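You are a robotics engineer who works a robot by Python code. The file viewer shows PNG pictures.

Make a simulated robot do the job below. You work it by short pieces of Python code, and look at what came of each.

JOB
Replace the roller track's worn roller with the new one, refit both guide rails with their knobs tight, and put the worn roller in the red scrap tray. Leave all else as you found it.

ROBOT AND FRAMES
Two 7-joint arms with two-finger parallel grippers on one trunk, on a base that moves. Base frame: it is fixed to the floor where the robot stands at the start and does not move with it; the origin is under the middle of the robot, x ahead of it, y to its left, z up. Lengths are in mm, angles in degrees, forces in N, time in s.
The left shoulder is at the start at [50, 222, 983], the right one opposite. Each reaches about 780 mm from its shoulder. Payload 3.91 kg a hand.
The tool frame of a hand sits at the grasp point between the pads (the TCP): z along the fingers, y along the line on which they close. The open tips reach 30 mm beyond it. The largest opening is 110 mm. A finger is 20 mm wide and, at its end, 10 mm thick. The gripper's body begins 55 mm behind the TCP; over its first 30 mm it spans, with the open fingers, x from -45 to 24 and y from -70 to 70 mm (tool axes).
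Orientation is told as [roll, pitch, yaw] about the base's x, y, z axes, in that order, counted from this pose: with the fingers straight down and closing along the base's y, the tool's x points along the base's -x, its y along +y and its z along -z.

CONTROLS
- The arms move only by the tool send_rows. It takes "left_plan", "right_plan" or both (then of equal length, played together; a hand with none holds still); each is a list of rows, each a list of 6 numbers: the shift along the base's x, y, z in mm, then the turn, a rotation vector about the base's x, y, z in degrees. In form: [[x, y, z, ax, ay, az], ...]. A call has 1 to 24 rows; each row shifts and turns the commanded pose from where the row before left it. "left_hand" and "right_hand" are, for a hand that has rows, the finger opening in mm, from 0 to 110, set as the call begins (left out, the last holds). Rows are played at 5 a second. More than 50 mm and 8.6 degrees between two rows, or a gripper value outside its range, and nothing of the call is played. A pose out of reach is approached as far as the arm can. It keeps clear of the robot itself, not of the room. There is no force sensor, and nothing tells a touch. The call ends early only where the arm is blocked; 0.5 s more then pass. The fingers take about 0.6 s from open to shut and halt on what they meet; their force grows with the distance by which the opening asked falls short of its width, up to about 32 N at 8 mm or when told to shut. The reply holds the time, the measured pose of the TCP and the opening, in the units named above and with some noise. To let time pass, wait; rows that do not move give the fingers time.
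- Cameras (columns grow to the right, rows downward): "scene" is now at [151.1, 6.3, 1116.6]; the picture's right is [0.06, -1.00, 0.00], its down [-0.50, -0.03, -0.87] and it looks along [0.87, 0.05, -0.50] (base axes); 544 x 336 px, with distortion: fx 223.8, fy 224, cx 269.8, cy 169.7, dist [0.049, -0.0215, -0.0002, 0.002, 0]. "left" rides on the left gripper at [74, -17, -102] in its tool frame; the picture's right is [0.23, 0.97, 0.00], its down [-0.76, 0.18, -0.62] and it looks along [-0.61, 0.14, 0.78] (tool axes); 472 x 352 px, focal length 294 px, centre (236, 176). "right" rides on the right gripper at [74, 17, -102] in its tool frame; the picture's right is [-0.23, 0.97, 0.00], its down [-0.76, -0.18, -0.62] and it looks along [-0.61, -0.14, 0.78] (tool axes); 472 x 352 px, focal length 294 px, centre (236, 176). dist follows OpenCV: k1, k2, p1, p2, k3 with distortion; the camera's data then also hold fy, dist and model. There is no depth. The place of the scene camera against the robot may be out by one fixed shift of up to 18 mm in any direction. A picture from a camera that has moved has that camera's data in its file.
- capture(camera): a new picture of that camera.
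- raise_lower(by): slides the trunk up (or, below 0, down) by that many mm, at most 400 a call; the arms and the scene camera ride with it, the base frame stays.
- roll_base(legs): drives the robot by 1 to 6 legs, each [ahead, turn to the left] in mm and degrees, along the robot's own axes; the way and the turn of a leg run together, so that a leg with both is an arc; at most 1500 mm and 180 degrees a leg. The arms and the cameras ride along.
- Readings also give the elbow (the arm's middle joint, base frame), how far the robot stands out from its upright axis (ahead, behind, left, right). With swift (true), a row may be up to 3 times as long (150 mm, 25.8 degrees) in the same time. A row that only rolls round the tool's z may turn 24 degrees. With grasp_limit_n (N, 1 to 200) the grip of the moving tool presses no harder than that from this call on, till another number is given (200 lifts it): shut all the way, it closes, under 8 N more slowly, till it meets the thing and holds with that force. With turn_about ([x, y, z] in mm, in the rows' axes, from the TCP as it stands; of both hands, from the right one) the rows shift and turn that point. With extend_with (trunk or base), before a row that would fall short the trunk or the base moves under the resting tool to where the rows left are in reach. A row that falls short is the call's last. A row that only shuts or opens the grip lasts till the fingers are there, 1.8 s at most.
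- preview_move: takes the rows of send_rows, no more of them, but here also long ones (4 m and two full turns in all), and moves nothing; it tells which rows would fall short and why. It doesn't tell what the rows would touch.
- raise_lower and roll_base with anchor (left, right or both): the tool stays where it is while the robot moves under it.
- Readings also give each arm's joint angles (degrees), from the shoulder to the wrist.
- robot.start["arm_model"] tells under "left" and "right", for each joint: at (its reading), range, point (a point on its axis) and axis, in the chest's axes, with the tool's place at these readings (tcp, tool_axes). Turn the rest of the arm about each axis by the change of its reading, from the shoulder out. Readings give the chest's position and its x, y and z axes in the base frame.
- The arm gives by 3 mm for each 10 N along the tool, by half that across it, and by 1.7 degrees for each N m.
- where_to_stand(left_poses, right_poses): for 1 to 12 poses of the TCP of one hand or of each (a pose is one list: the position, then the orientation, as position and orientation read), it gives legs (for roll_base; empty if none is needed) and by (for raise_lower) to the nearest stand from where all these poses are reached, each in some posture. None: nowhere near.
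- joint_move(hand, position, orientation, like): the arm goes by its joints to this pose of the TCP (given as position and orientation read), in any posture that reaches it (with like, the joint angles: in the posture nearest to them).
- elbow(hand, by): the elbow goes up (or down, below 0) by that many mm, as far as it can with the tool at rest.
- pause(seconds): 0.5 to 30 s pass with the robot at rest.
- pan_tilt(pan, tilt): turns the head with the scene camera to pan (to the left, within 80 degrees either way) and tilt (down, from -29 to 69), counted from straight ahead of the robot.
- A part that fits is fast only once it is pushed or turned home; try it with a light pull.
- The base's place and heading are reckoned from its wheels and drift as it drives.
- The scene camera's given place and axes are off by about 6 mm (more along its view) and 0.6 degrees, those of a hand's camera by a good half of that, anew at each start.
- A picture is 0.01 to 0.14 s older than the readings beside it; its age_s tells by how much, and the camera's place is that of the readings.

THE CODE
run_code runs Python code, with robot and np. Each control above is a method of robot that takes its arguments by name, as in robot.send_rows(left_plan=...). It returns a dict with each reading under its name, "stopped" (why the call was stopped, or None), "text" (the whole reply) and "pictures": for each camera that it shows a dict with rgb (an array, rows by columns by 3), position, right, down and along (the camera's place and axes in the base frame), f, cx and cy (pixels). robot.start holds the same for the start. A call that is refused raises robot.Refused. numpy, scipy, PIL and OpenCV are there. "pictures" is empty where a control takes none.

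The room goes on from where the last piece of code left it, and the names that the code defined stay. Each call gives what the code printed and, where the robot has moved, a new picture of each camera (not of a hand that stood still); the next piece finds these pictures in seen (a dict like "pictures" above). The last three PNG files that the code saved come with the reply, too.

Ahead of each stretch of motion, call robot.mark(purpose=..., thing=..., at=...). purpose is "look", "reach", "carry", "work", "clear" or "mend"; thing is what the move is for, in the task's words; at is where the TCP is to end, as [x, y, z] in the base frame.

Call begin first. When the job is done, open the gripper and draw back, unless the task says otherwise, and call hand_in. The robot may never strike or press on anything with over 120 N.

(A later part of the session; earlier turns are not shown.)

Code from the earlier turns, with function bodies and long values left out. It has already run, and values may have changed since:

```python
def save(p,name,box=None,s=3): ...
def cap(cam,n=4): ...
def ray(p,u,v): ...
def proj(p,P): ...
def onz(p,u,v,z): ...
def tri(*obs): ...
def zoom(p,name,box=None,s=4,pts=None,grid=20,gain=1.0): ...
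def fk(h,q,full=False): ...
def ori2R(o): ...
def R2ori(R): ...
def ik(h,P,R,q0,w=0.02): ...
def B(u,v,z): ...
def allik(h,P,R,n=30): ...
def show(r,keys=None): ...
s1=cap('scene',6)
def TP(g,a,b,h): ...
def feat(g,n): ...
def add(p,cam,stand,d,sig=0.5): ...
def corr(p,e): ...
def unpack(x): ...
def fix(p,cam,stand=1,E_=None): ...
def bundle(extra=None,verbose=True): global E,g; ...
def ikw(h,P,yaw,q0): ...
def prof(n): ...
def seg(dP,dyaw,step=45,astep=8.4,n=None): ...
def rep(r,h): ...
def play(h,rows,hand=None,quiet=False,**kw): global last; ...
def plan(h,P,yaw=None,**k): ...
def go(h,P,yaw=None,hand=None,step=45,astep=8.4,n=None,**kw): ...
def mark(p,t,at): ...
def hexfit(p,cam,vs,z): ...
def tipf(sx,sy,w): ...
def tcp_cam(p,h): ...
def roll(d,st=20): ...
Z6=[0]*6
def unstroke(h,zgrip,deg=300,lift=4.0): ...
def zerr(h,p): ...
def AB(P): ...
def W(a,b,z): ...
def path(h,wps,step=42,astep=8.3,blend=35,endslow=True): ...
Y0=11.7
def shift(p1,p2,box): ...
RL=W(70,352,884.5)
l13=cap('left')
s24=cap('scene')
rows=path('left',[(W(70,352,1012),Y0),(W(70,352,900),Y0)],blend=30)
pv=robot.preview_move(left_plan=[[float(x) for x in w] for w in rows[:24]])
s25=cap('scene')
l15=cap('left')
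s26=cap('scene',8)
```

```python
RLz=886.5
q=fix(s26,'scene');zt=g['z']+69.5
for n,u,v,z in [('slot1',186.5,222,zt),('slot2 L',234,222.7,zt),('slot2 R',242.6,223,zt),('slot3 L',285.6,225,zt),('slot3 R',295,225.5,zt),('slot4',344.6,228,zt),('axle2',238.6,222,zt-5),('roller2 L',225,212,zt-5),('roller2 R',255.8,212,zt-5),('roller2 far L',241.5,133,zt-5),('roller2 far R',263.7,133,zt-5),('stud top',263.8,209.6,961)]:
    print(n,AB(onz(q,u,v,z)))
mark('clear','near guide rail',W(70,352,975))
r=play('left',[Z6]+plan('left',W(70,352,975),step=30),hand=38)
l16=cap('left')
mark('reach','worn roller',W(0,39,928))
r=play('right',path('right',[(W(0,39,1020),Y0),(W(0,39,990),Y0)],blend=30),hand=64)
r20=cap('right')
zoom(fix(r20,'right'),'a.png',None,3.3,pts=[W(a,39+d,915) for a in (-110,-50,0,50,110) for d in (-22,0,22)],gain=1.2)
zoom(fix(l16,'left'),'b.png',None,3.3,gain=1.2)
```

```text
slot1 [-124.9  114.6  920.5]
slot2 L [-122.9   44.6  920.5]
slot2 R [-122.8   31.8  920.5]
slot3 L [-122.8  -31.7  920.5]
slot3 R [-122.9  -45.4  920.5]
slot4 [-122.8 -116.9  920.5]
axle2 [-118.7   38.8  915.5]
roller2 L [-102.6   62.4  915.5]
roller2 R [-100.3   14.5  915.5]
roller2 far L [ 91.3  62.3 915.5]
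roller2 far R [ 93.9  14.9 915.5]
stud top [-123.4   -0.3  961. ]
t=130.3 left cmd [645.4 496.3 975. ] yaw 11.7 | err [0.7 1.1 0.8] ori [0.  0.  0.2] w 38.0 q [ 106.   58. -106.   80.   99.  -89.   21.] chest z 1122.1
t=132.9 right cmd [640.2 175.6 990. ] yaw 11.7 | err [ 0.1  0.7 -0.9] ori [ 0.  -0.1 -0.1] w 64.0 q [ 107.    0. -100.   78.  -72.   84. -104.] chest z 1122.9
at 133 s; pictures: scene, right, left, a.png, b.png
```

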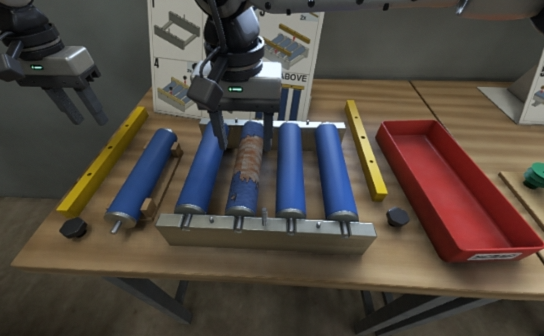

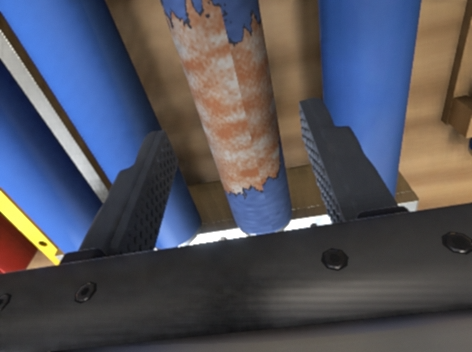

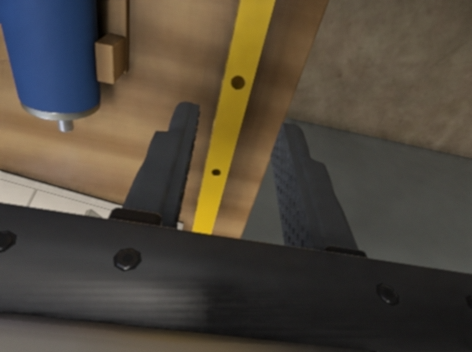

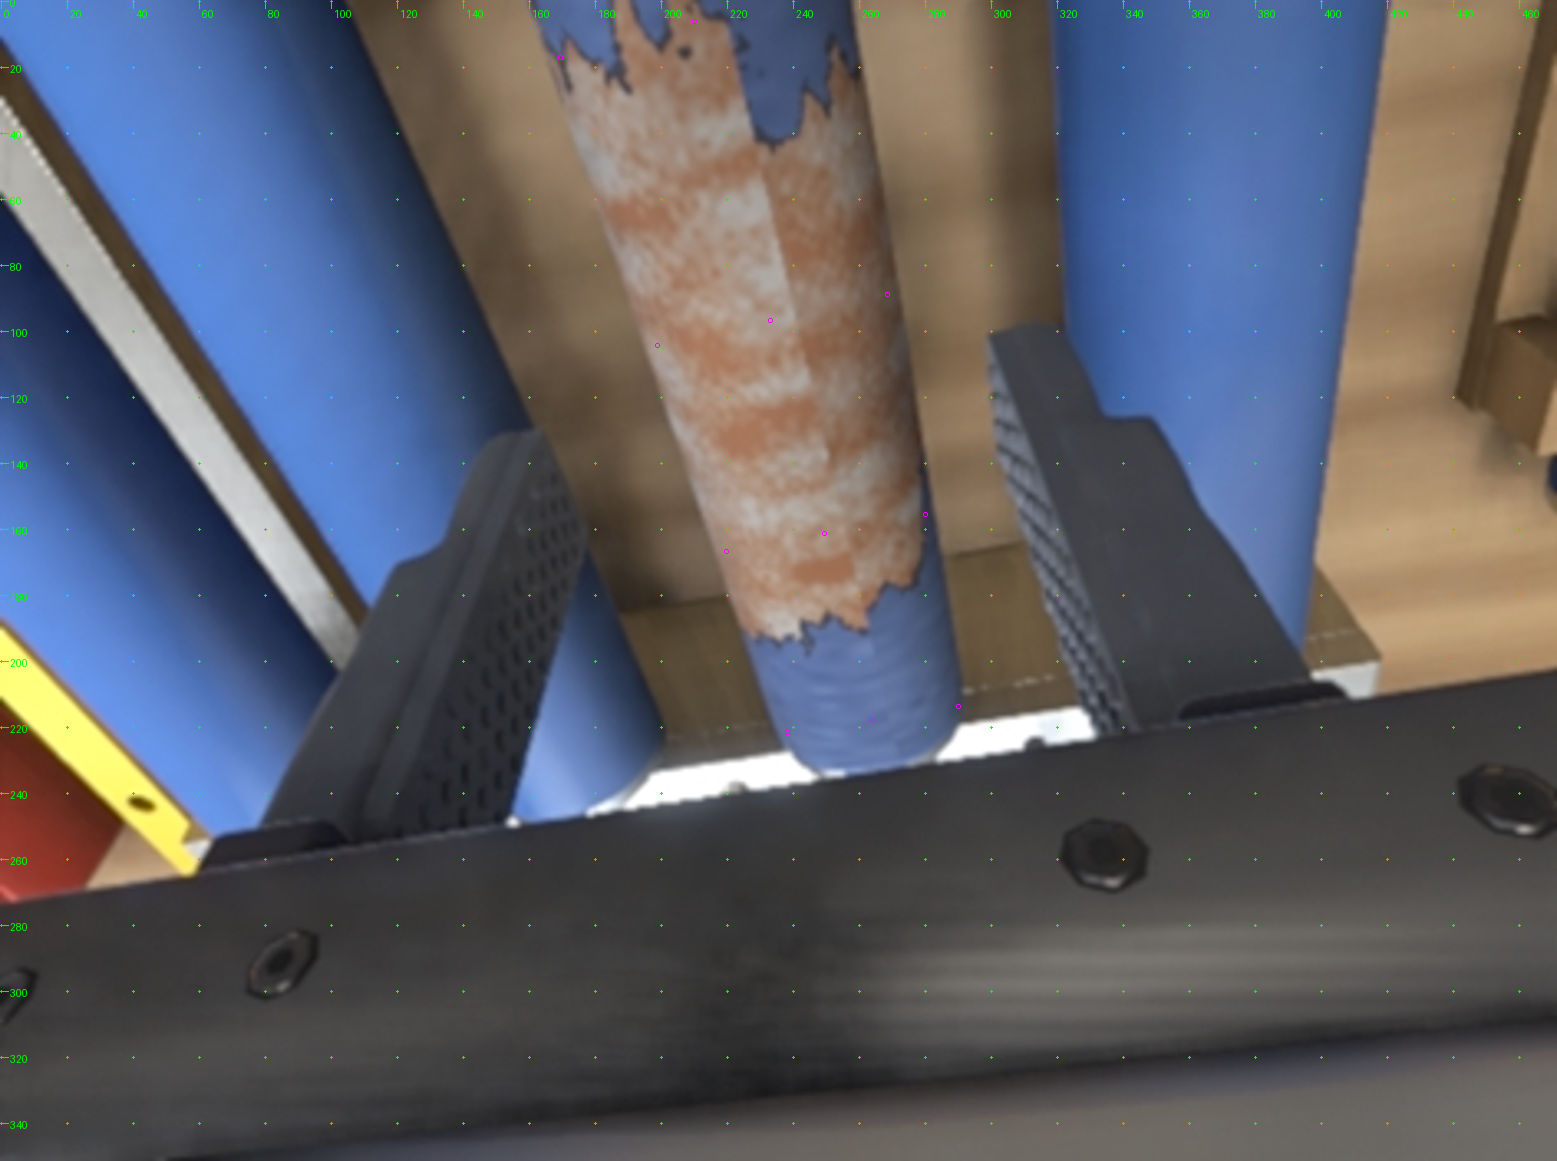

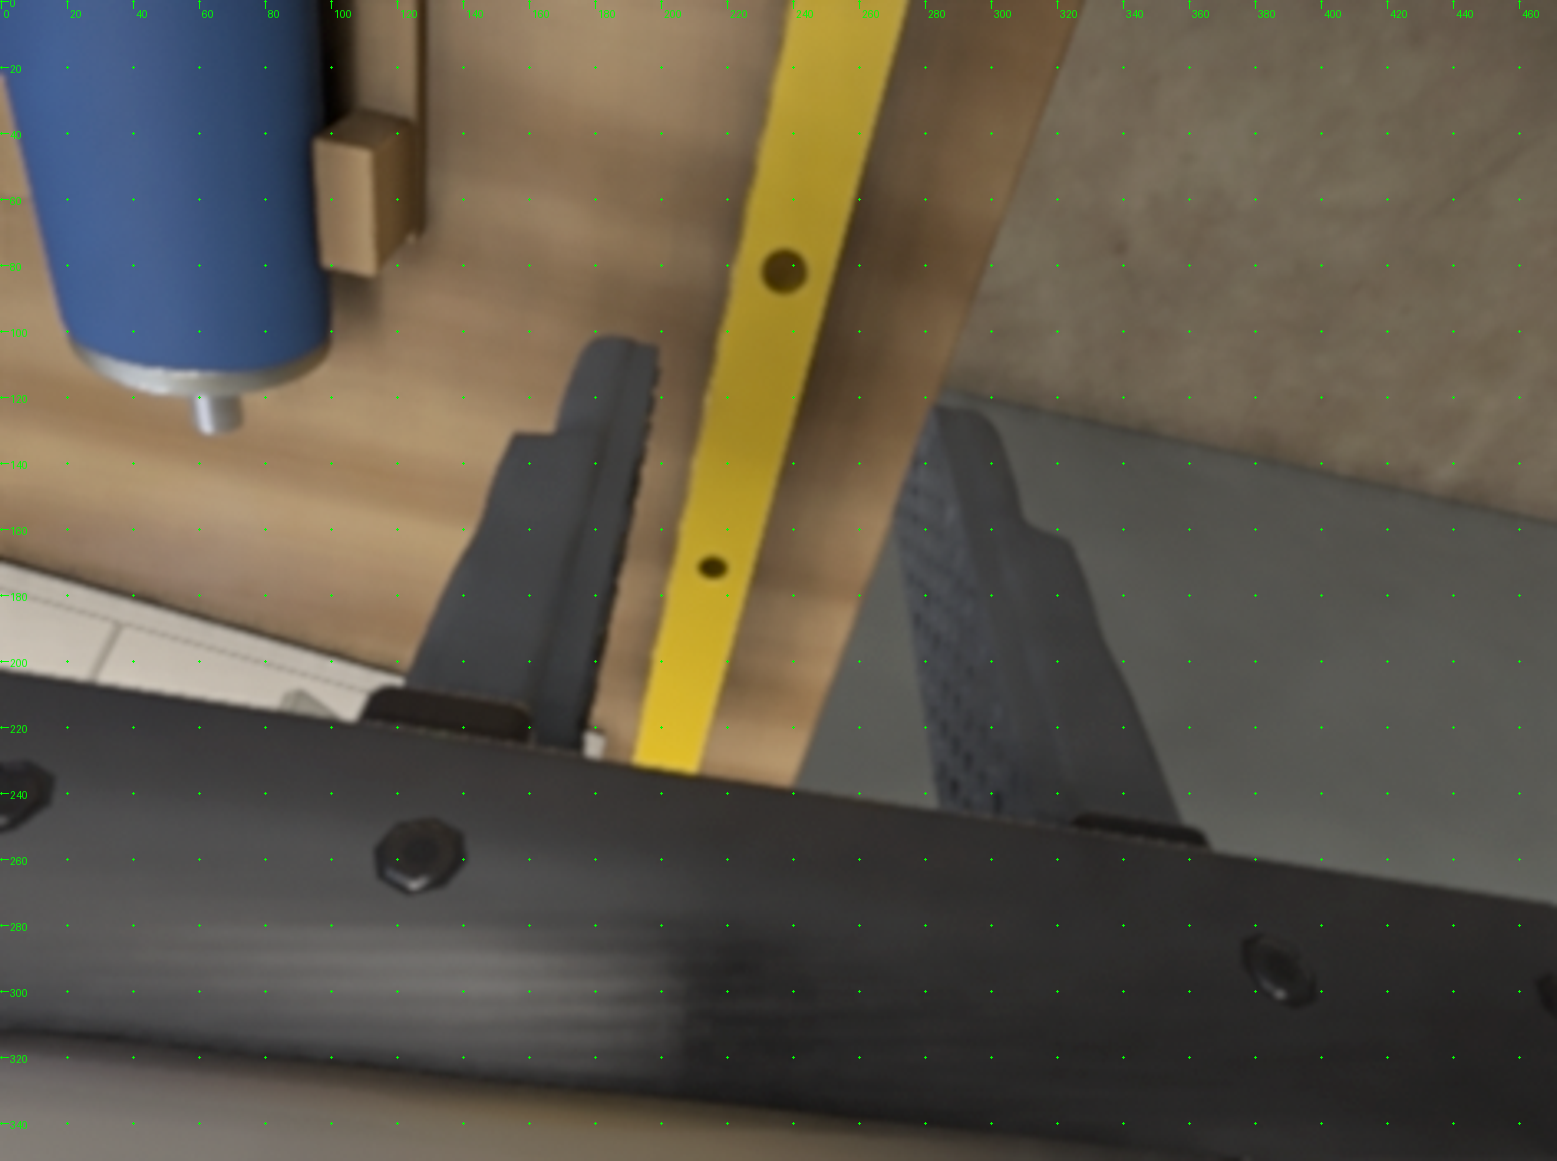

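```python
WR=W(0,38.7,930)-np.array([0.6,0.2,0])
r=go('right',WR,step=18);r21=cap('right')
r=play('right',[Z6],hand=0);r22=cap('right')
zoom(r22,'a.png',None,2.5,gain=1.2)
if 42<r['right_width']<50:
    mark('carry','worn roller',W(25,-334,892))
    r=play('right',[[0,0,x,0,0,0] for x in (3,6,12,20,20,14,5)])
r23=cap('right');s27=cap('scene')
zoom(s27,'b.png',(150,60,390,250),5,grid=10,gain=1.2)
```

```text
t=134.4 right cmd [639.6 175.1 930. ] yaw 11.7 | err [1.  0.7 0.2] ori [ 0.  -0.1 -0.1] w 64.0 q [ 101.    0. -104.   80.  -76.   78. -103.] chest z 1122.9
t=135.4 right cmd [639.6 175.1 930. ] yaw 11.7 | err [1.  0.5 0.1] ori [ 0.  -0.1 -0.1] w 47.3 q [ 101.    0. -104.   80.  -76.   78. -103.] chest z 1122.9
t=137.3 right cmd [ 639.6  175.1 1010. ] yaw 11.7 | err [ 0.2  1.7 -1.3] ori [ 0.  -0.1 -0.1] w 47.3 q [ 108.    0.  -99.   78.  -71.   86. -105.] chest z 1124.8
at 137 s; pictures: scene, right, a.png, b.png
```

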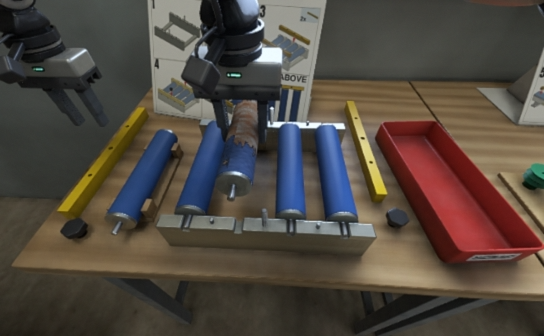

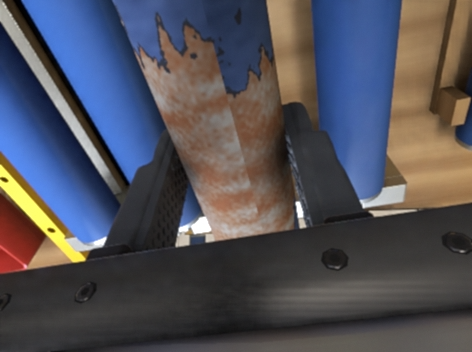

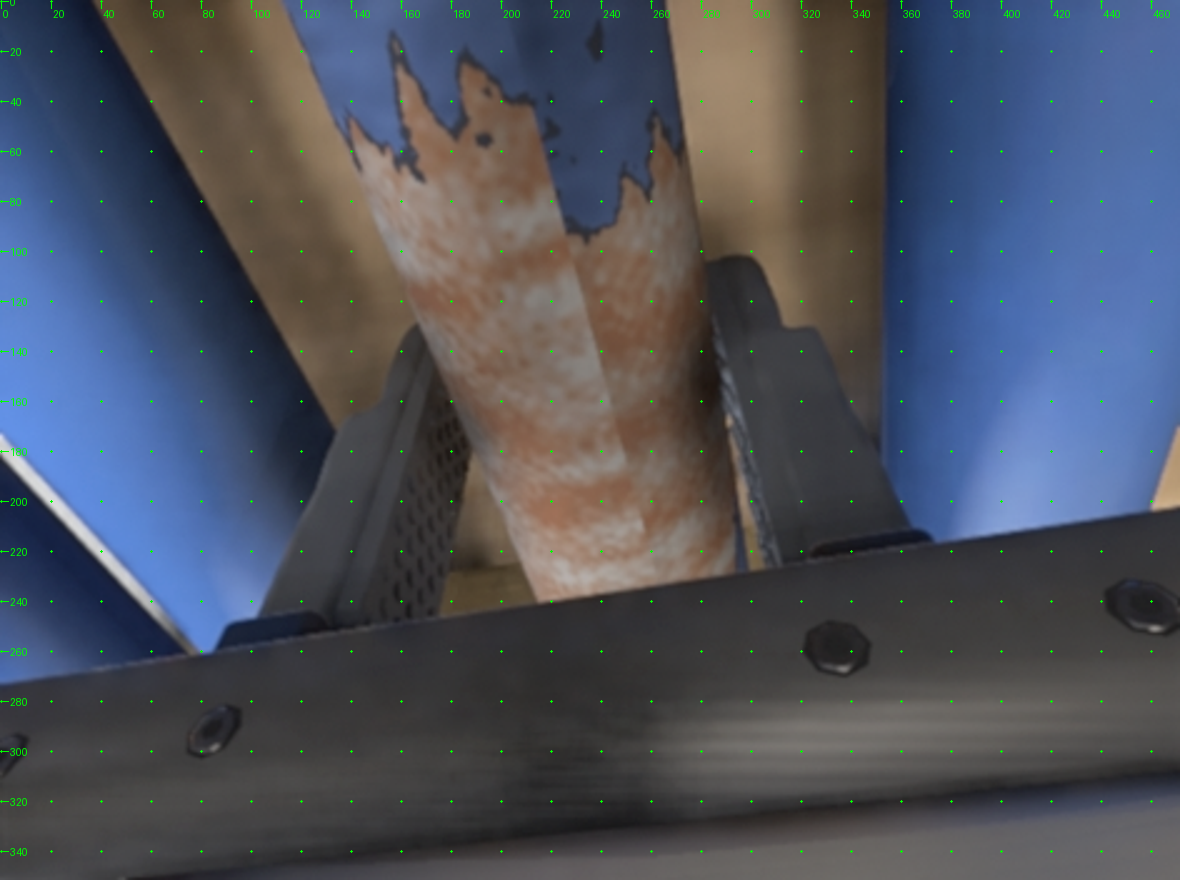

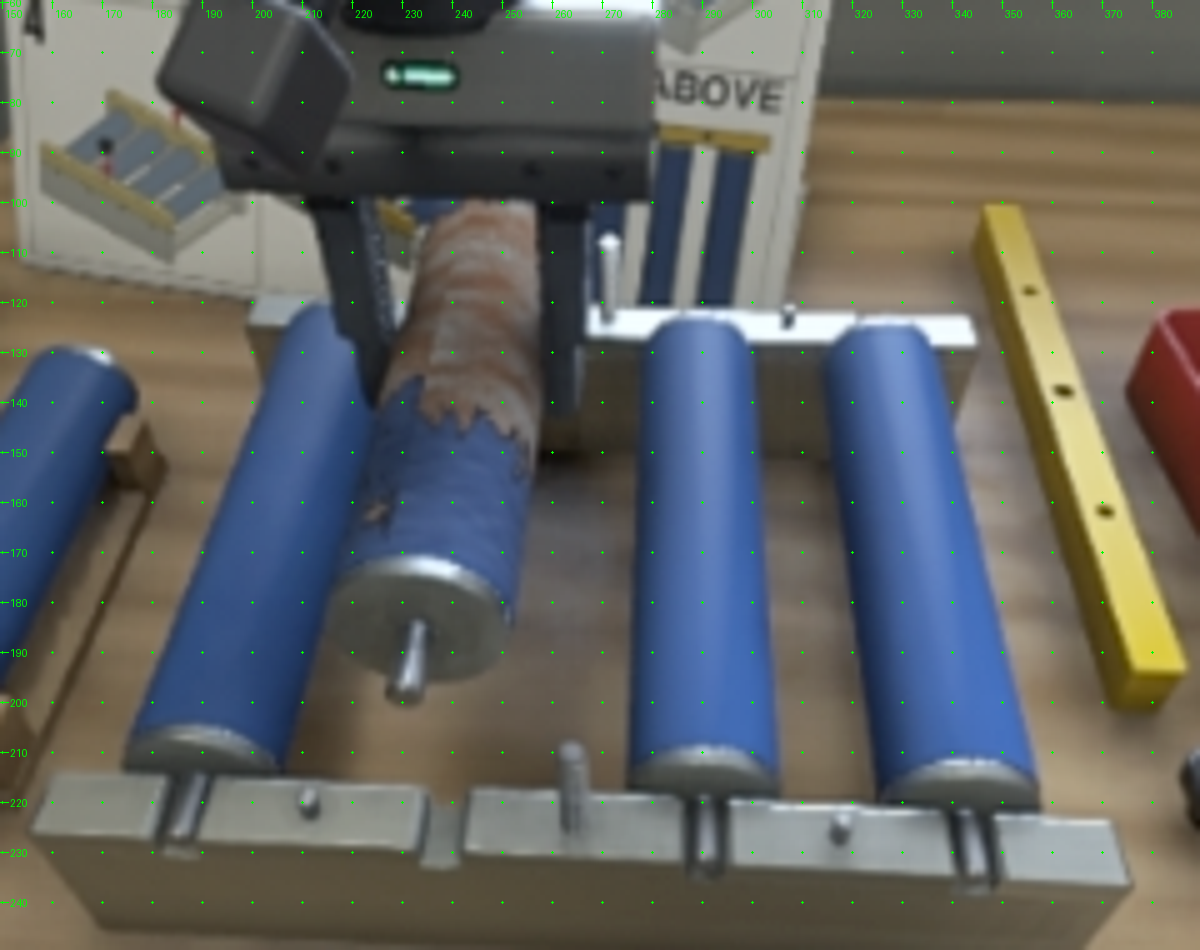

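```python
q=fix(s1,'scene');zb=g['z']
C=np.array([AB(onz(q,u,v,zb+44)) for u,v in [(461.5,250.5),(382,121.3),(434.5,120),(545,245.5)]]);print(C,C.mean(0))
d=(C[1]+C[2]-C[0]-C[3]);ty=np.degrees(np.arctan2(d[1],d[0]));print(ty)
TR=C.mean(0);TY=Y0+ty
r=play('right',path('right',[(W(TR[0],TR[1],1012),TY),(W(TR[0],TR[1],945),TY)],blend=40))
r24=cap('right');s28=cap('scene')
zoom(s28,'a.png',(340,60,544,280),5,grid=10,gain=1.2)
```

```text
[[-135.7 -285.   895. ]
 [ 173.4 -260.4  895. ]
 [ 183.3 -383.   895. ]
 [-122.  -410.6  895. ]] [  24.7 -334.8  895. ]
4.8563861717643535
t=140.9 right cmd [ 740.  -185.4  945. ] yaw 16.6 | err [ 0.1  2.2 -0.7] ori [-0.2  0.3  0.2] w 47.3 q [ 105.   59. -108.   99.  -83.   84. -146.] chest z 1122.1
at 141 s; pictures: scene, right, a.png
```

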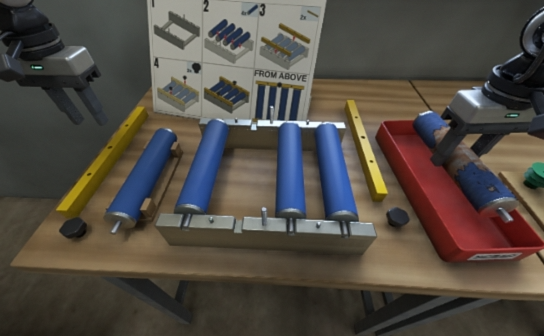

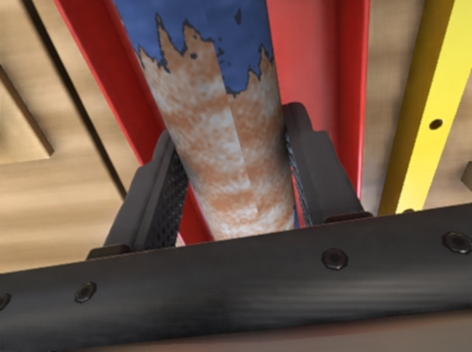

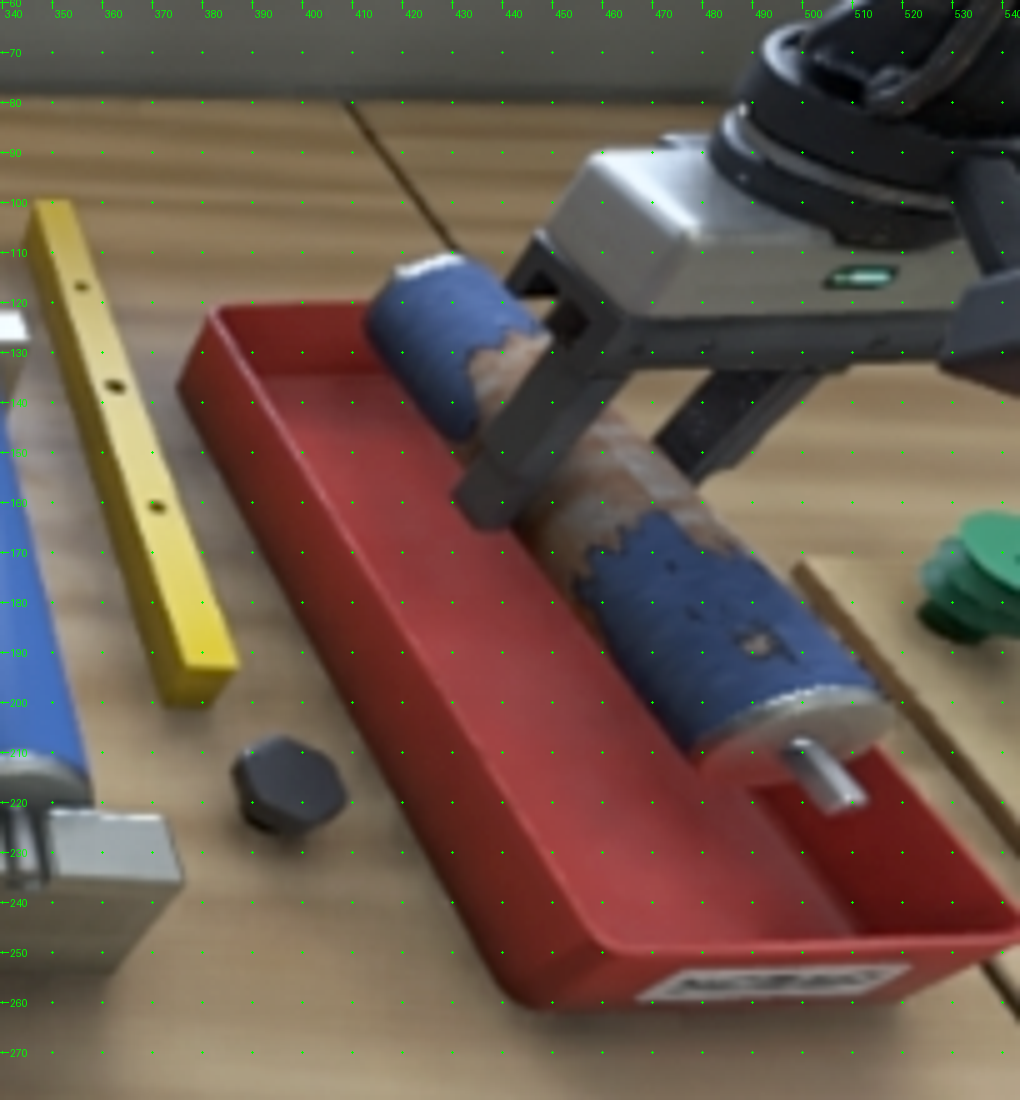

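```python
q=fix(r24,'right');P,R=tcp_cam(r24,'right')
rim=[R.T@(onz(q,u,v,895)-P) for u,v in [(53,0),(139,166),(369,0),(359,198)]];print(rim)
if all(abs(abs(x[1])-62)<9 for x in rim):
    r=play('right',[[0,0,-x,0,0,0] for x in (6,12,14,9,6,4,2)])
    r25=cap('right');print(zerr('right',r25))
```

```text
[array([ 70.7, -63.5,  49.8]), array([-20.3, -65.5,  49.6]), array([39.9, 68.8, 49.2]), array([-78.3,  67.7,  48.9])]
t=142.5 right cmd [ 740.  -185.4  892. ] yaw 16.6 | err [0.3 1.  1.3] ori [-0.2  0.2  0.2] w 47.3 q [ 100.   58. -111.   99.  -87.   77. -146.] chest z 1123.3
1.736516690223425
at 143 s; pictures: scene, right
```

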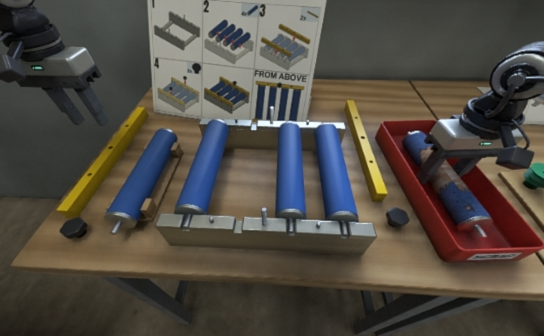

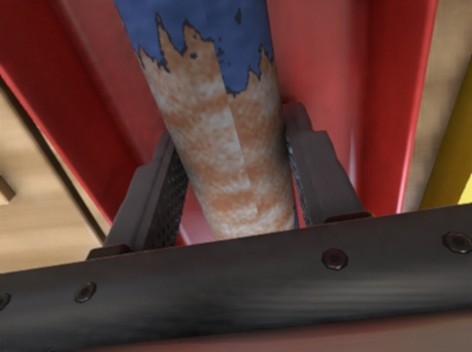

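```python
mark('clear','worn roller',W(135,-213,985))
r=play('right',[Z6]+path('right',[(W(TR[0],TR[1],985),TY),(W(135,-213,985),Y0)],blend=35),hand=62)
r26=cap('right')
a0,a1=AB(g['free']['ax0']),AB(g['free']['ax1']);NC=(a0+a1)/2;print(a0,a1,NC)
mark('reach','new roller',W(NC[0],NC[1],898))
r=play('left',path('left',[(W(NC[0],NC[1],975),Y0),(W(NC[0],NC[1],955),Y0)],blend=20),hand=66)
l17=cap('left');s29=cap('scene')
zoom(fix(l17,'left'),'a.png',None,3.3,pts=[W(NC[0]+a,NC[1]+d,NC[2]) for a in (-110,-50,0,50,110,130) for d in (-24,0,24)],gain=1.2)
```

```text
t=145.2 right cmd [823.3 -43.9 985. ] yaw 11.7 | err [-0.2  1.5 -0.1] ori [-0.1  0.   0.1] w 62.0 q [ 103.   27. -103.   65.  -77.   88. -144.] chest z 1121.6
[-128.6  239.1  884. ] [130.8 239.8 883.6] [  1.1 239.4 883.8]
t=146.9 left cmd [600.7 372.2 955. ] yaw 11.7 | err [0.9 0.7 0.5] ori [0.  0.  0.2] w 66.0 q [ 107.   58. -107.  107.   98.  -85.   47.] chest z 1122.0
at 147 s; pictures: scene, right, left, a.png
```

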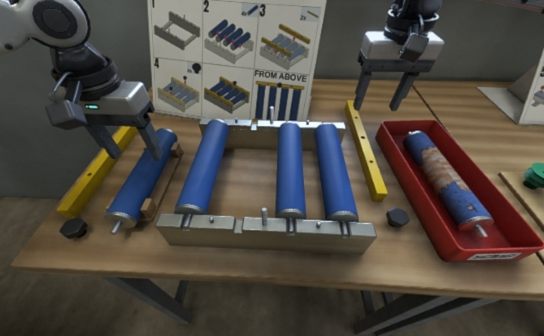

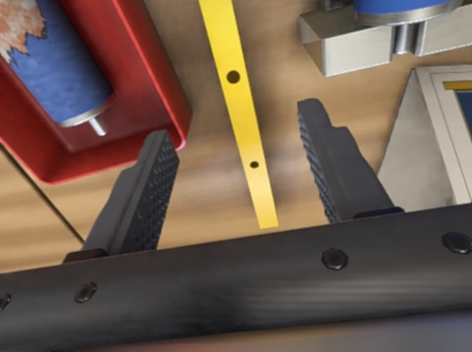

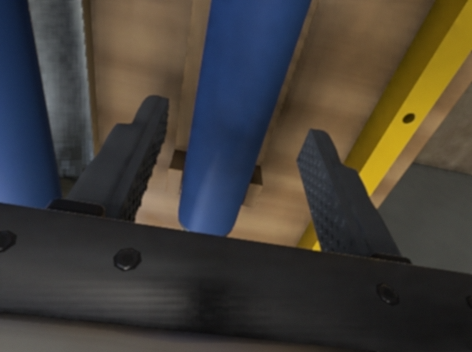

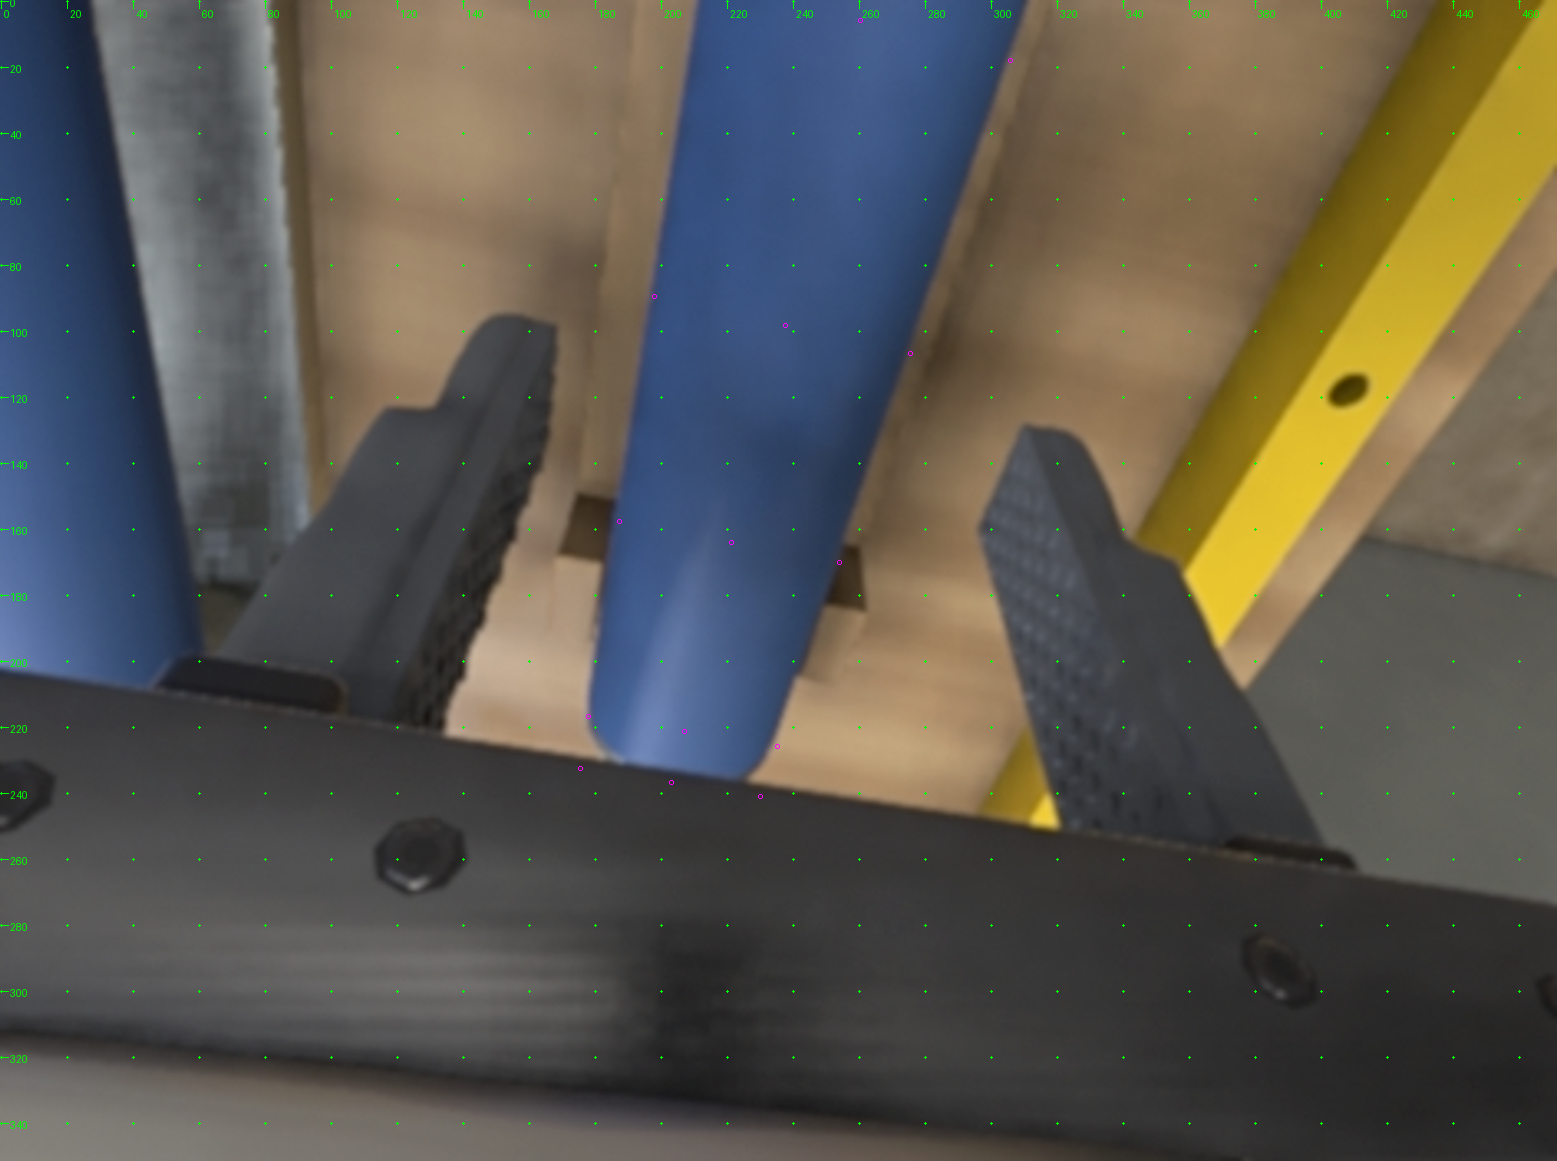

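```python
EL=np.array([0.6,0.5,0])
GN=W(0.8,239.2,898)-EL
r=go('left',GN,step=18);l18=cap('left')
r=play('left',[Z6],hand=0);l19=cap('left');s30=cap('scene')
print(AB(tcp_cam(l18,'left')[0]),AB(tcp_cam(l19,'left')[0]))
if 42<r['left_width']<50:
    mark('carry','new roller',W(0,39,929))
    H=W(0,39,975)-EL
    r=play('left',path('left',[(np.r_[GN[:2],1008],Y0),(np.r_[H[:2],1008],Y0),(H,Y0)],blend=30,step=35))
l20=cap('left');s31=cap('scene',8)
zoom(l19,'a.png',None,2.5,gain=1.2)
zoom(s31,'b.png',(160,100,320,250),8,grid=10,gain=1.2)
```

```text
t=148.4 left cmd [599.9 371.4 898. ] yaw 11.7 | err [0.5 0.9 0. ] ori [0.  0.1 0.1] w 66.0 q [ 100.   58. -109.  107.   92.  -78.   48.] chest z 1122.0
t=149.4 left cmd [599.9 371.4 898. ] yaw 11.7 | err [0.4 1.  0.1] ori [0.  0.1 0.1] w 46.6 q [ 100.   58. -109.  107.   92.  -78.   48.] chest z 1122.0
[  0.4 238.6 896.5] [  0.3 238.7 896.6]
t=152.6 left cmd [639.6 175.1 975. ] yaw 11.7 | err [ 0.6  0.9 -1.5] ori [0.  0.1 0.1] w 46.6 q [ 106.   26. -102.  100.  104.  -83.   72.] chest z 1123.1
at 153 s; pictures: scene, left, a.png, b.png
```

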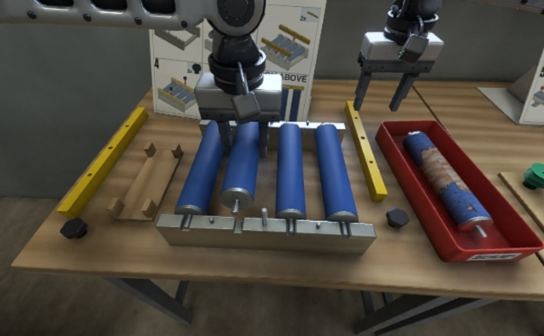

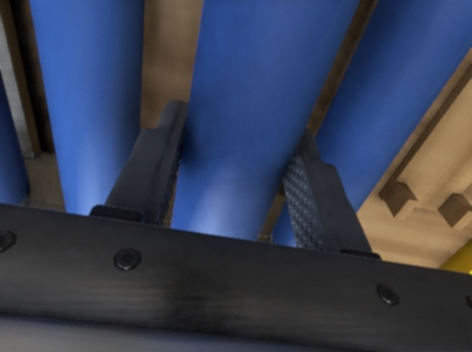

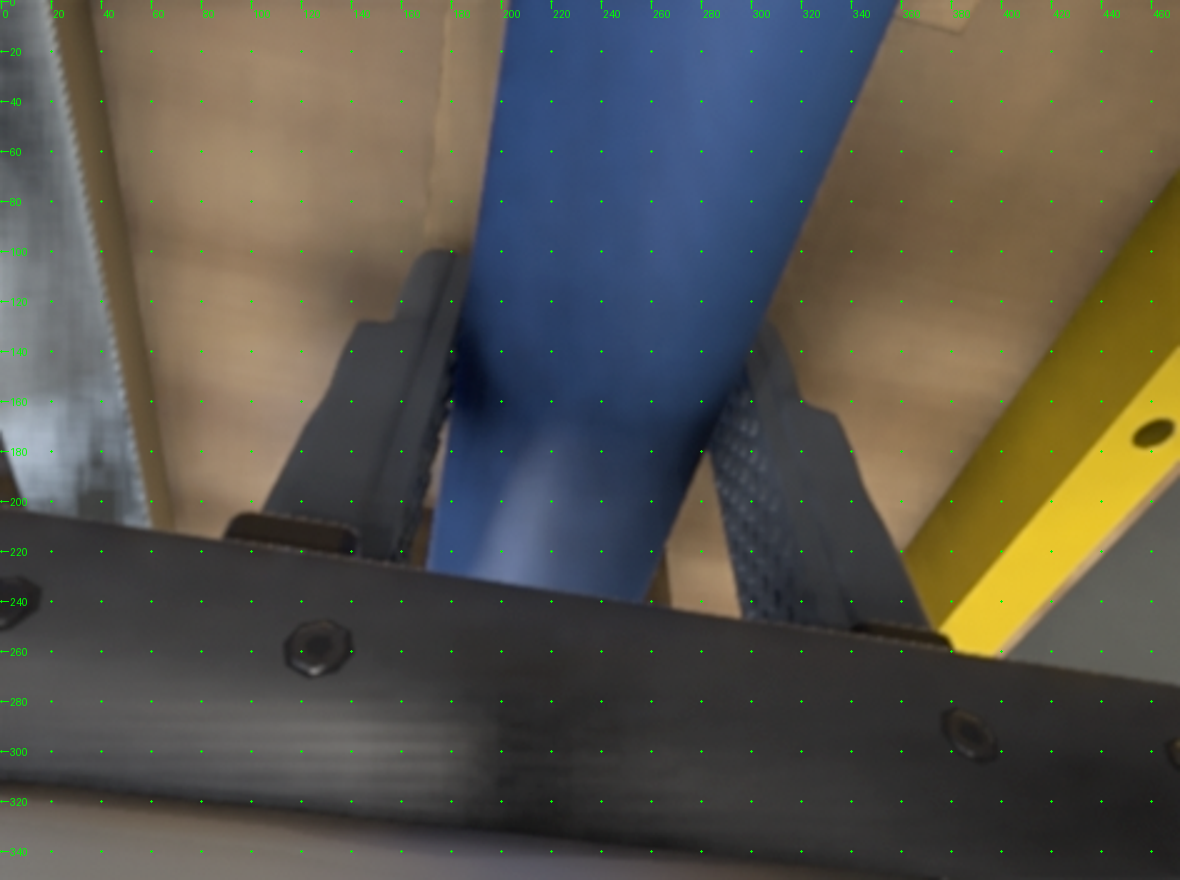

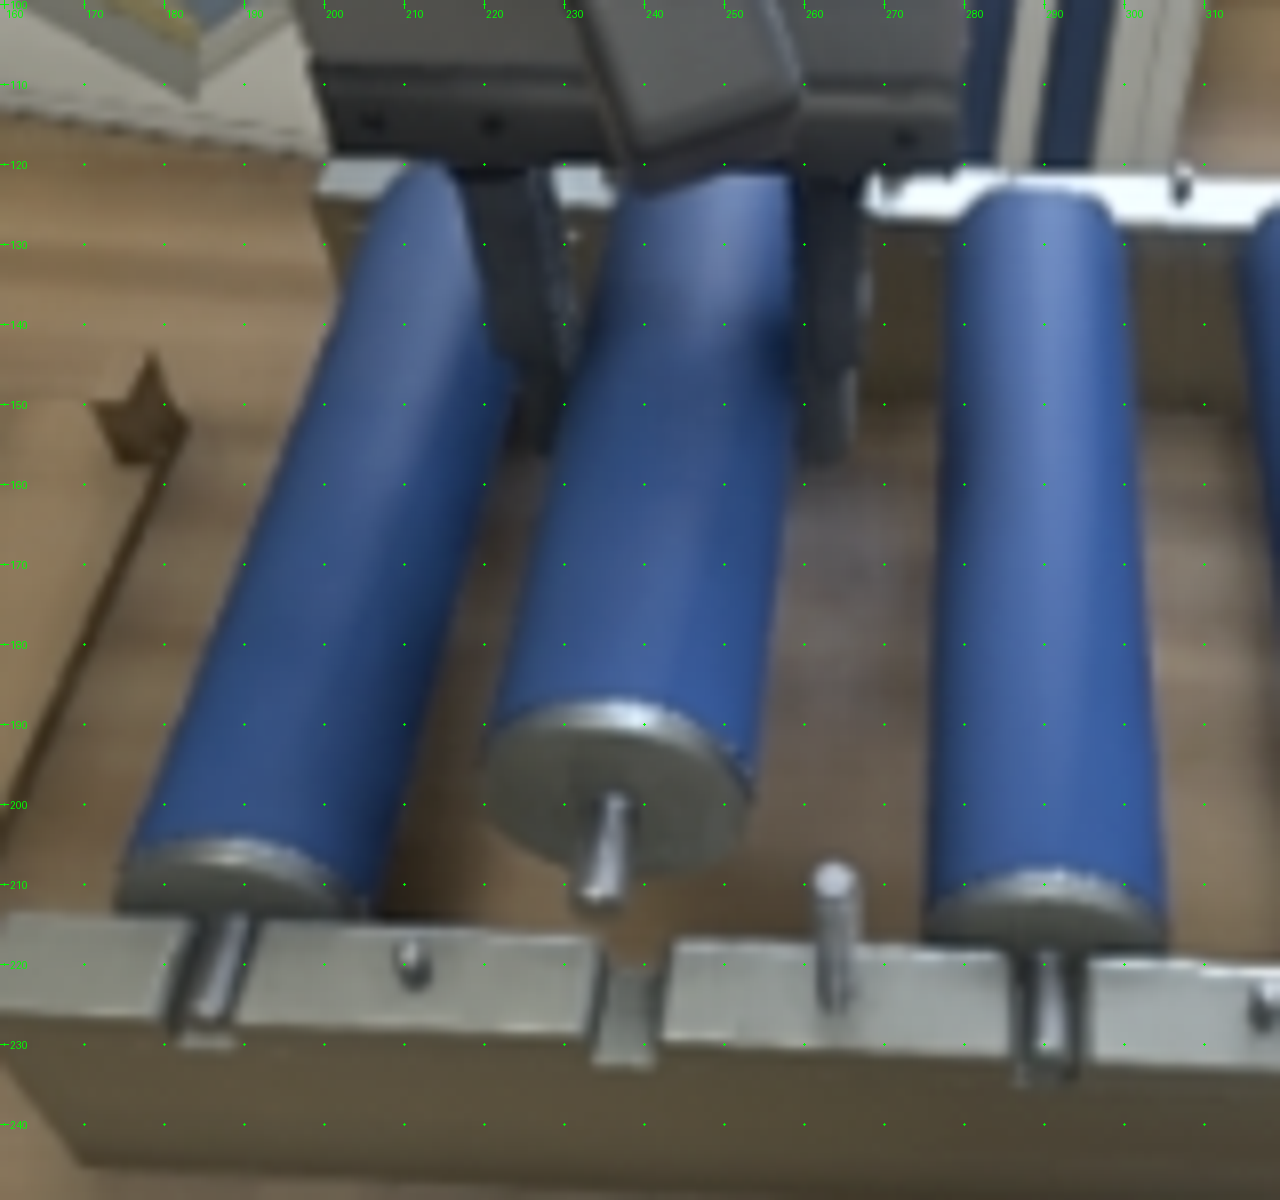

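```python
q=fix(s31,'scene');z0=914.5;zn=974.3-(897.5-883.3)
for n,u,v,z in [('r1 rim',188.5,207,z0+23.5),('r3 rim',290.5,211,z0+23.5),('new rim',236.5,190.3,zn+23.5),('new axle root',236.3,200.5,zn),('new axle tip',234.2,212.3,zn),('slot',237.7,228.5,920.5),('plate inner',248,217,920.5),('plate outer',248,229.7,920.5)]:
    print(n,AB(onz(q,u,v,z)))
def circ(a,b,z,r,n=24): return [W(a,b+r*np.cos(t),z+r*np.sin(t)) for t in np.linspace(0,2*np.pi,n,endpoint=False)]
pts=circ(-110,117,z0,24)+circ(-110,-39,z0,24)+circ(-110,39,zn,24)+circ(-130,39,zn,4,8)
zoom(q,'a.png',(165,175,315,240),10,grid=0,pts=pts,gain=1.2)
zoom(fix(l20,'left'),'b.png',None,3,pts=[W(a,b+d,z0) for a in (-50,0,50,110) for d in (-24,24) for b in (-39,117)]+[W(a,39+d,zn) for a in (-30,0,50) for d in (-24,24)],gain=1.2)
```

```text
r1 rim [-110.3  111.1  938. ]
r3 rim [-109.7  -37.6  938. ]
new rim [-110.3   36.   983.6]
new axle root [-110.4   38.8  960.1]
new axle tip [-129.1   38.8  960.1]
slot [-131.9   37.7  920.5]
plate inner [-112.6   25.   920.5]
plate outer [-133.1   22.6  920.5]
at 153 s; pictures: a.png, b.png
```

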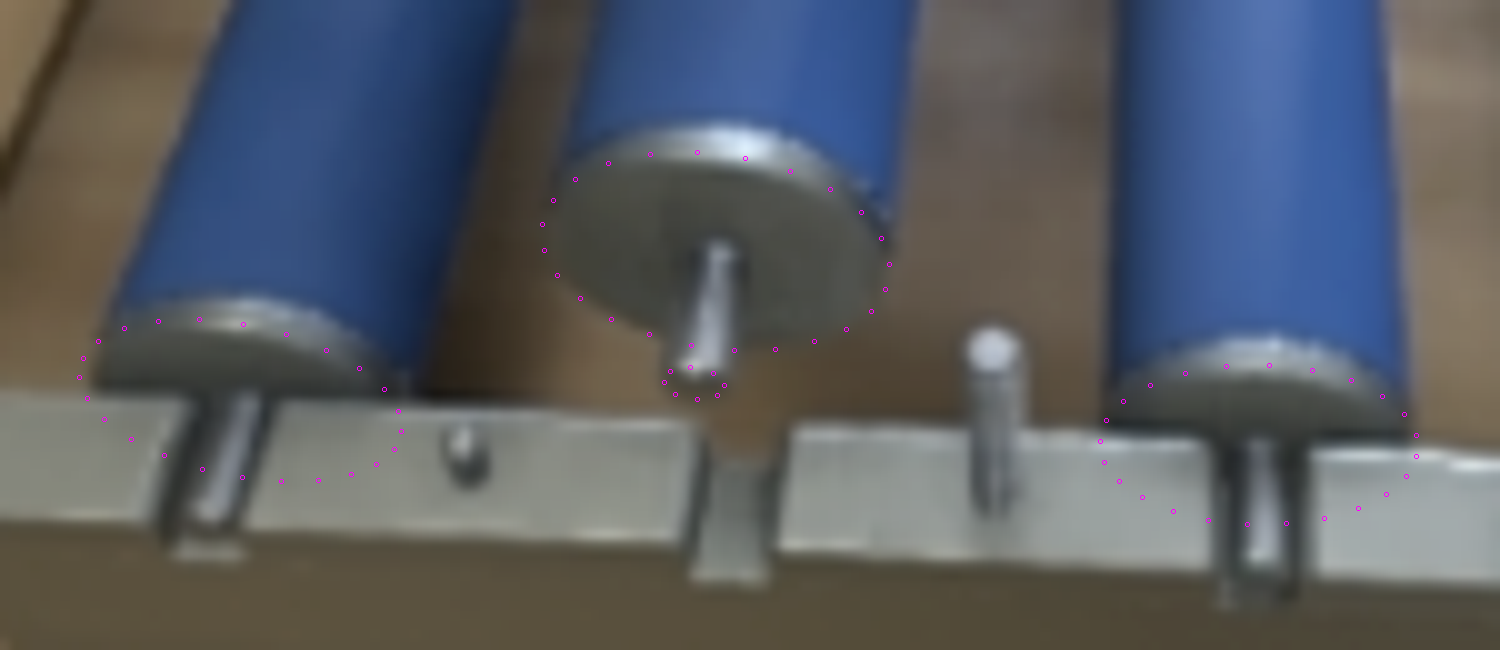

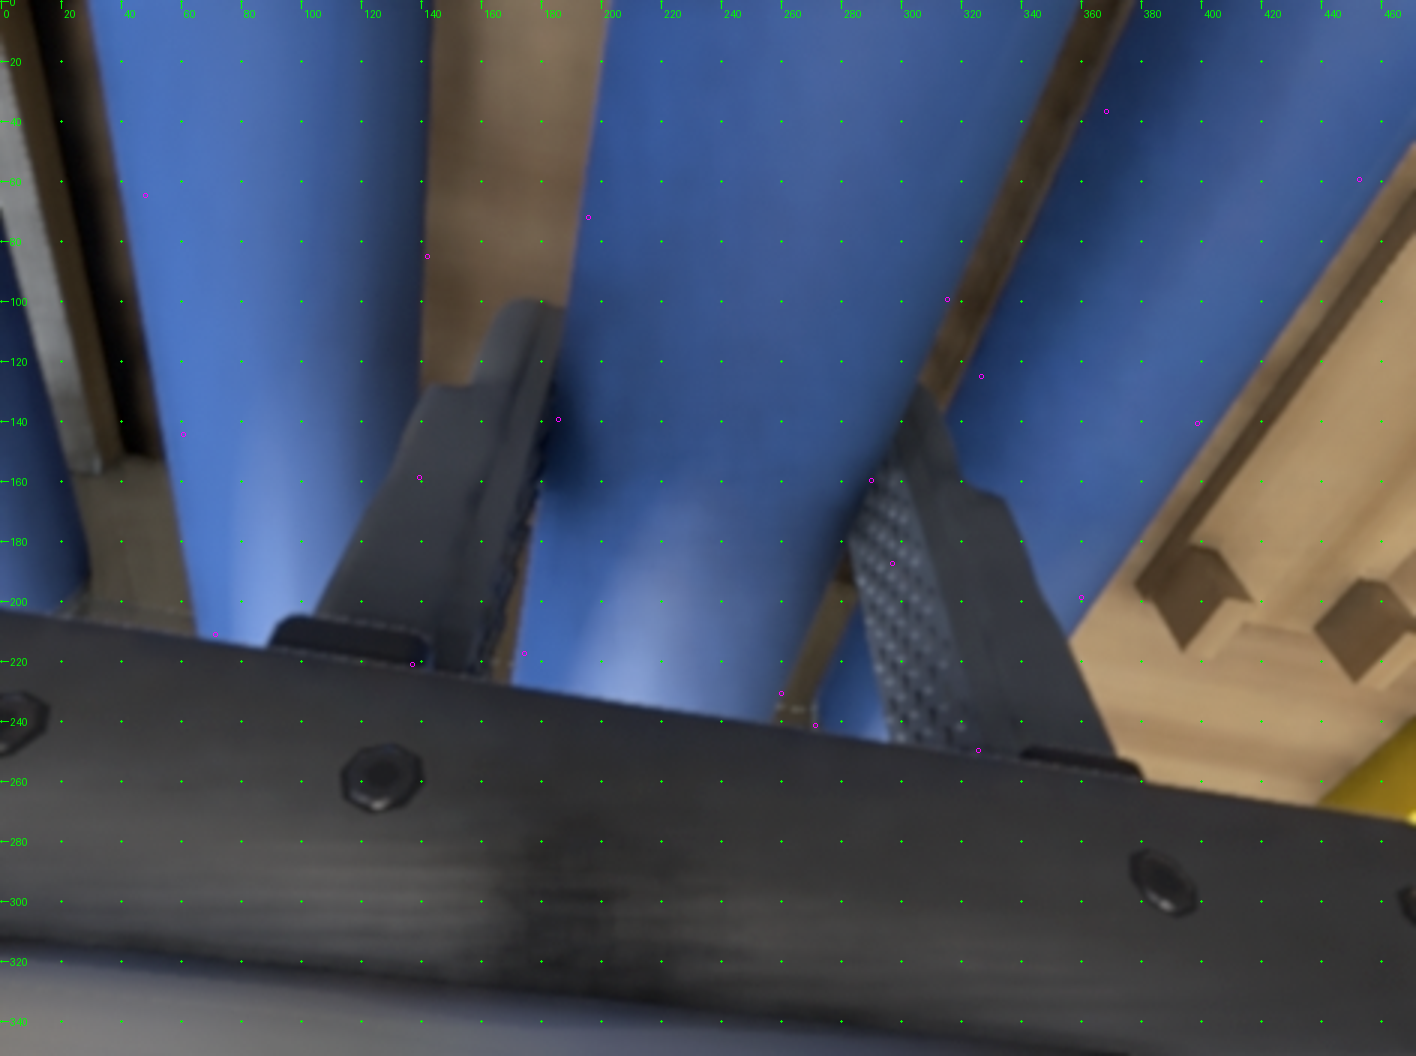

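```python
H=W(0.2,38.6,940)-EL
r=go('left',H,step=10);l21=cap('left');e=zerr('left',l21);print(e)
if e<2:
    r=play('left',[[0,0,-3,0,0,0]]*4+[[0,0,-2,0,0,0]]);l22=cap('left');print(zerr('left',l22))
s32=cap('scene',8);q=fix(s32,'scene')
pts=circ(-110,117,z0,24)+circ(-110,-39,z0,24)+circ(-110,39,z0,24)
zoom(q,'a.png',(165,175,315,240),10,grid=0,pts=pts,gain=1.2)
```

```text
t=154.8 left cmd [639.8 174.8 940. ] yaw 11.7 | err [ 0.4  0.1 -0.5] ori [0.  0.1 0.1] w 46.6 q [ 104.   25. -105.  100.  101.  -79.   73.] chest z 1120.8
-0.21832124654224572
t=156.0 left cmd [639.8 174.8 926. ] yaw 11.7 | err [-1.2 -0.6  2.3] ori [0.  0.  0.1] w 46.6 q [ 102.   25. -106.  100.   99.  -78.   73.] chest z 1120.9
2.5377972011501697
at 156 s; pictures: scene, left, a.png
```

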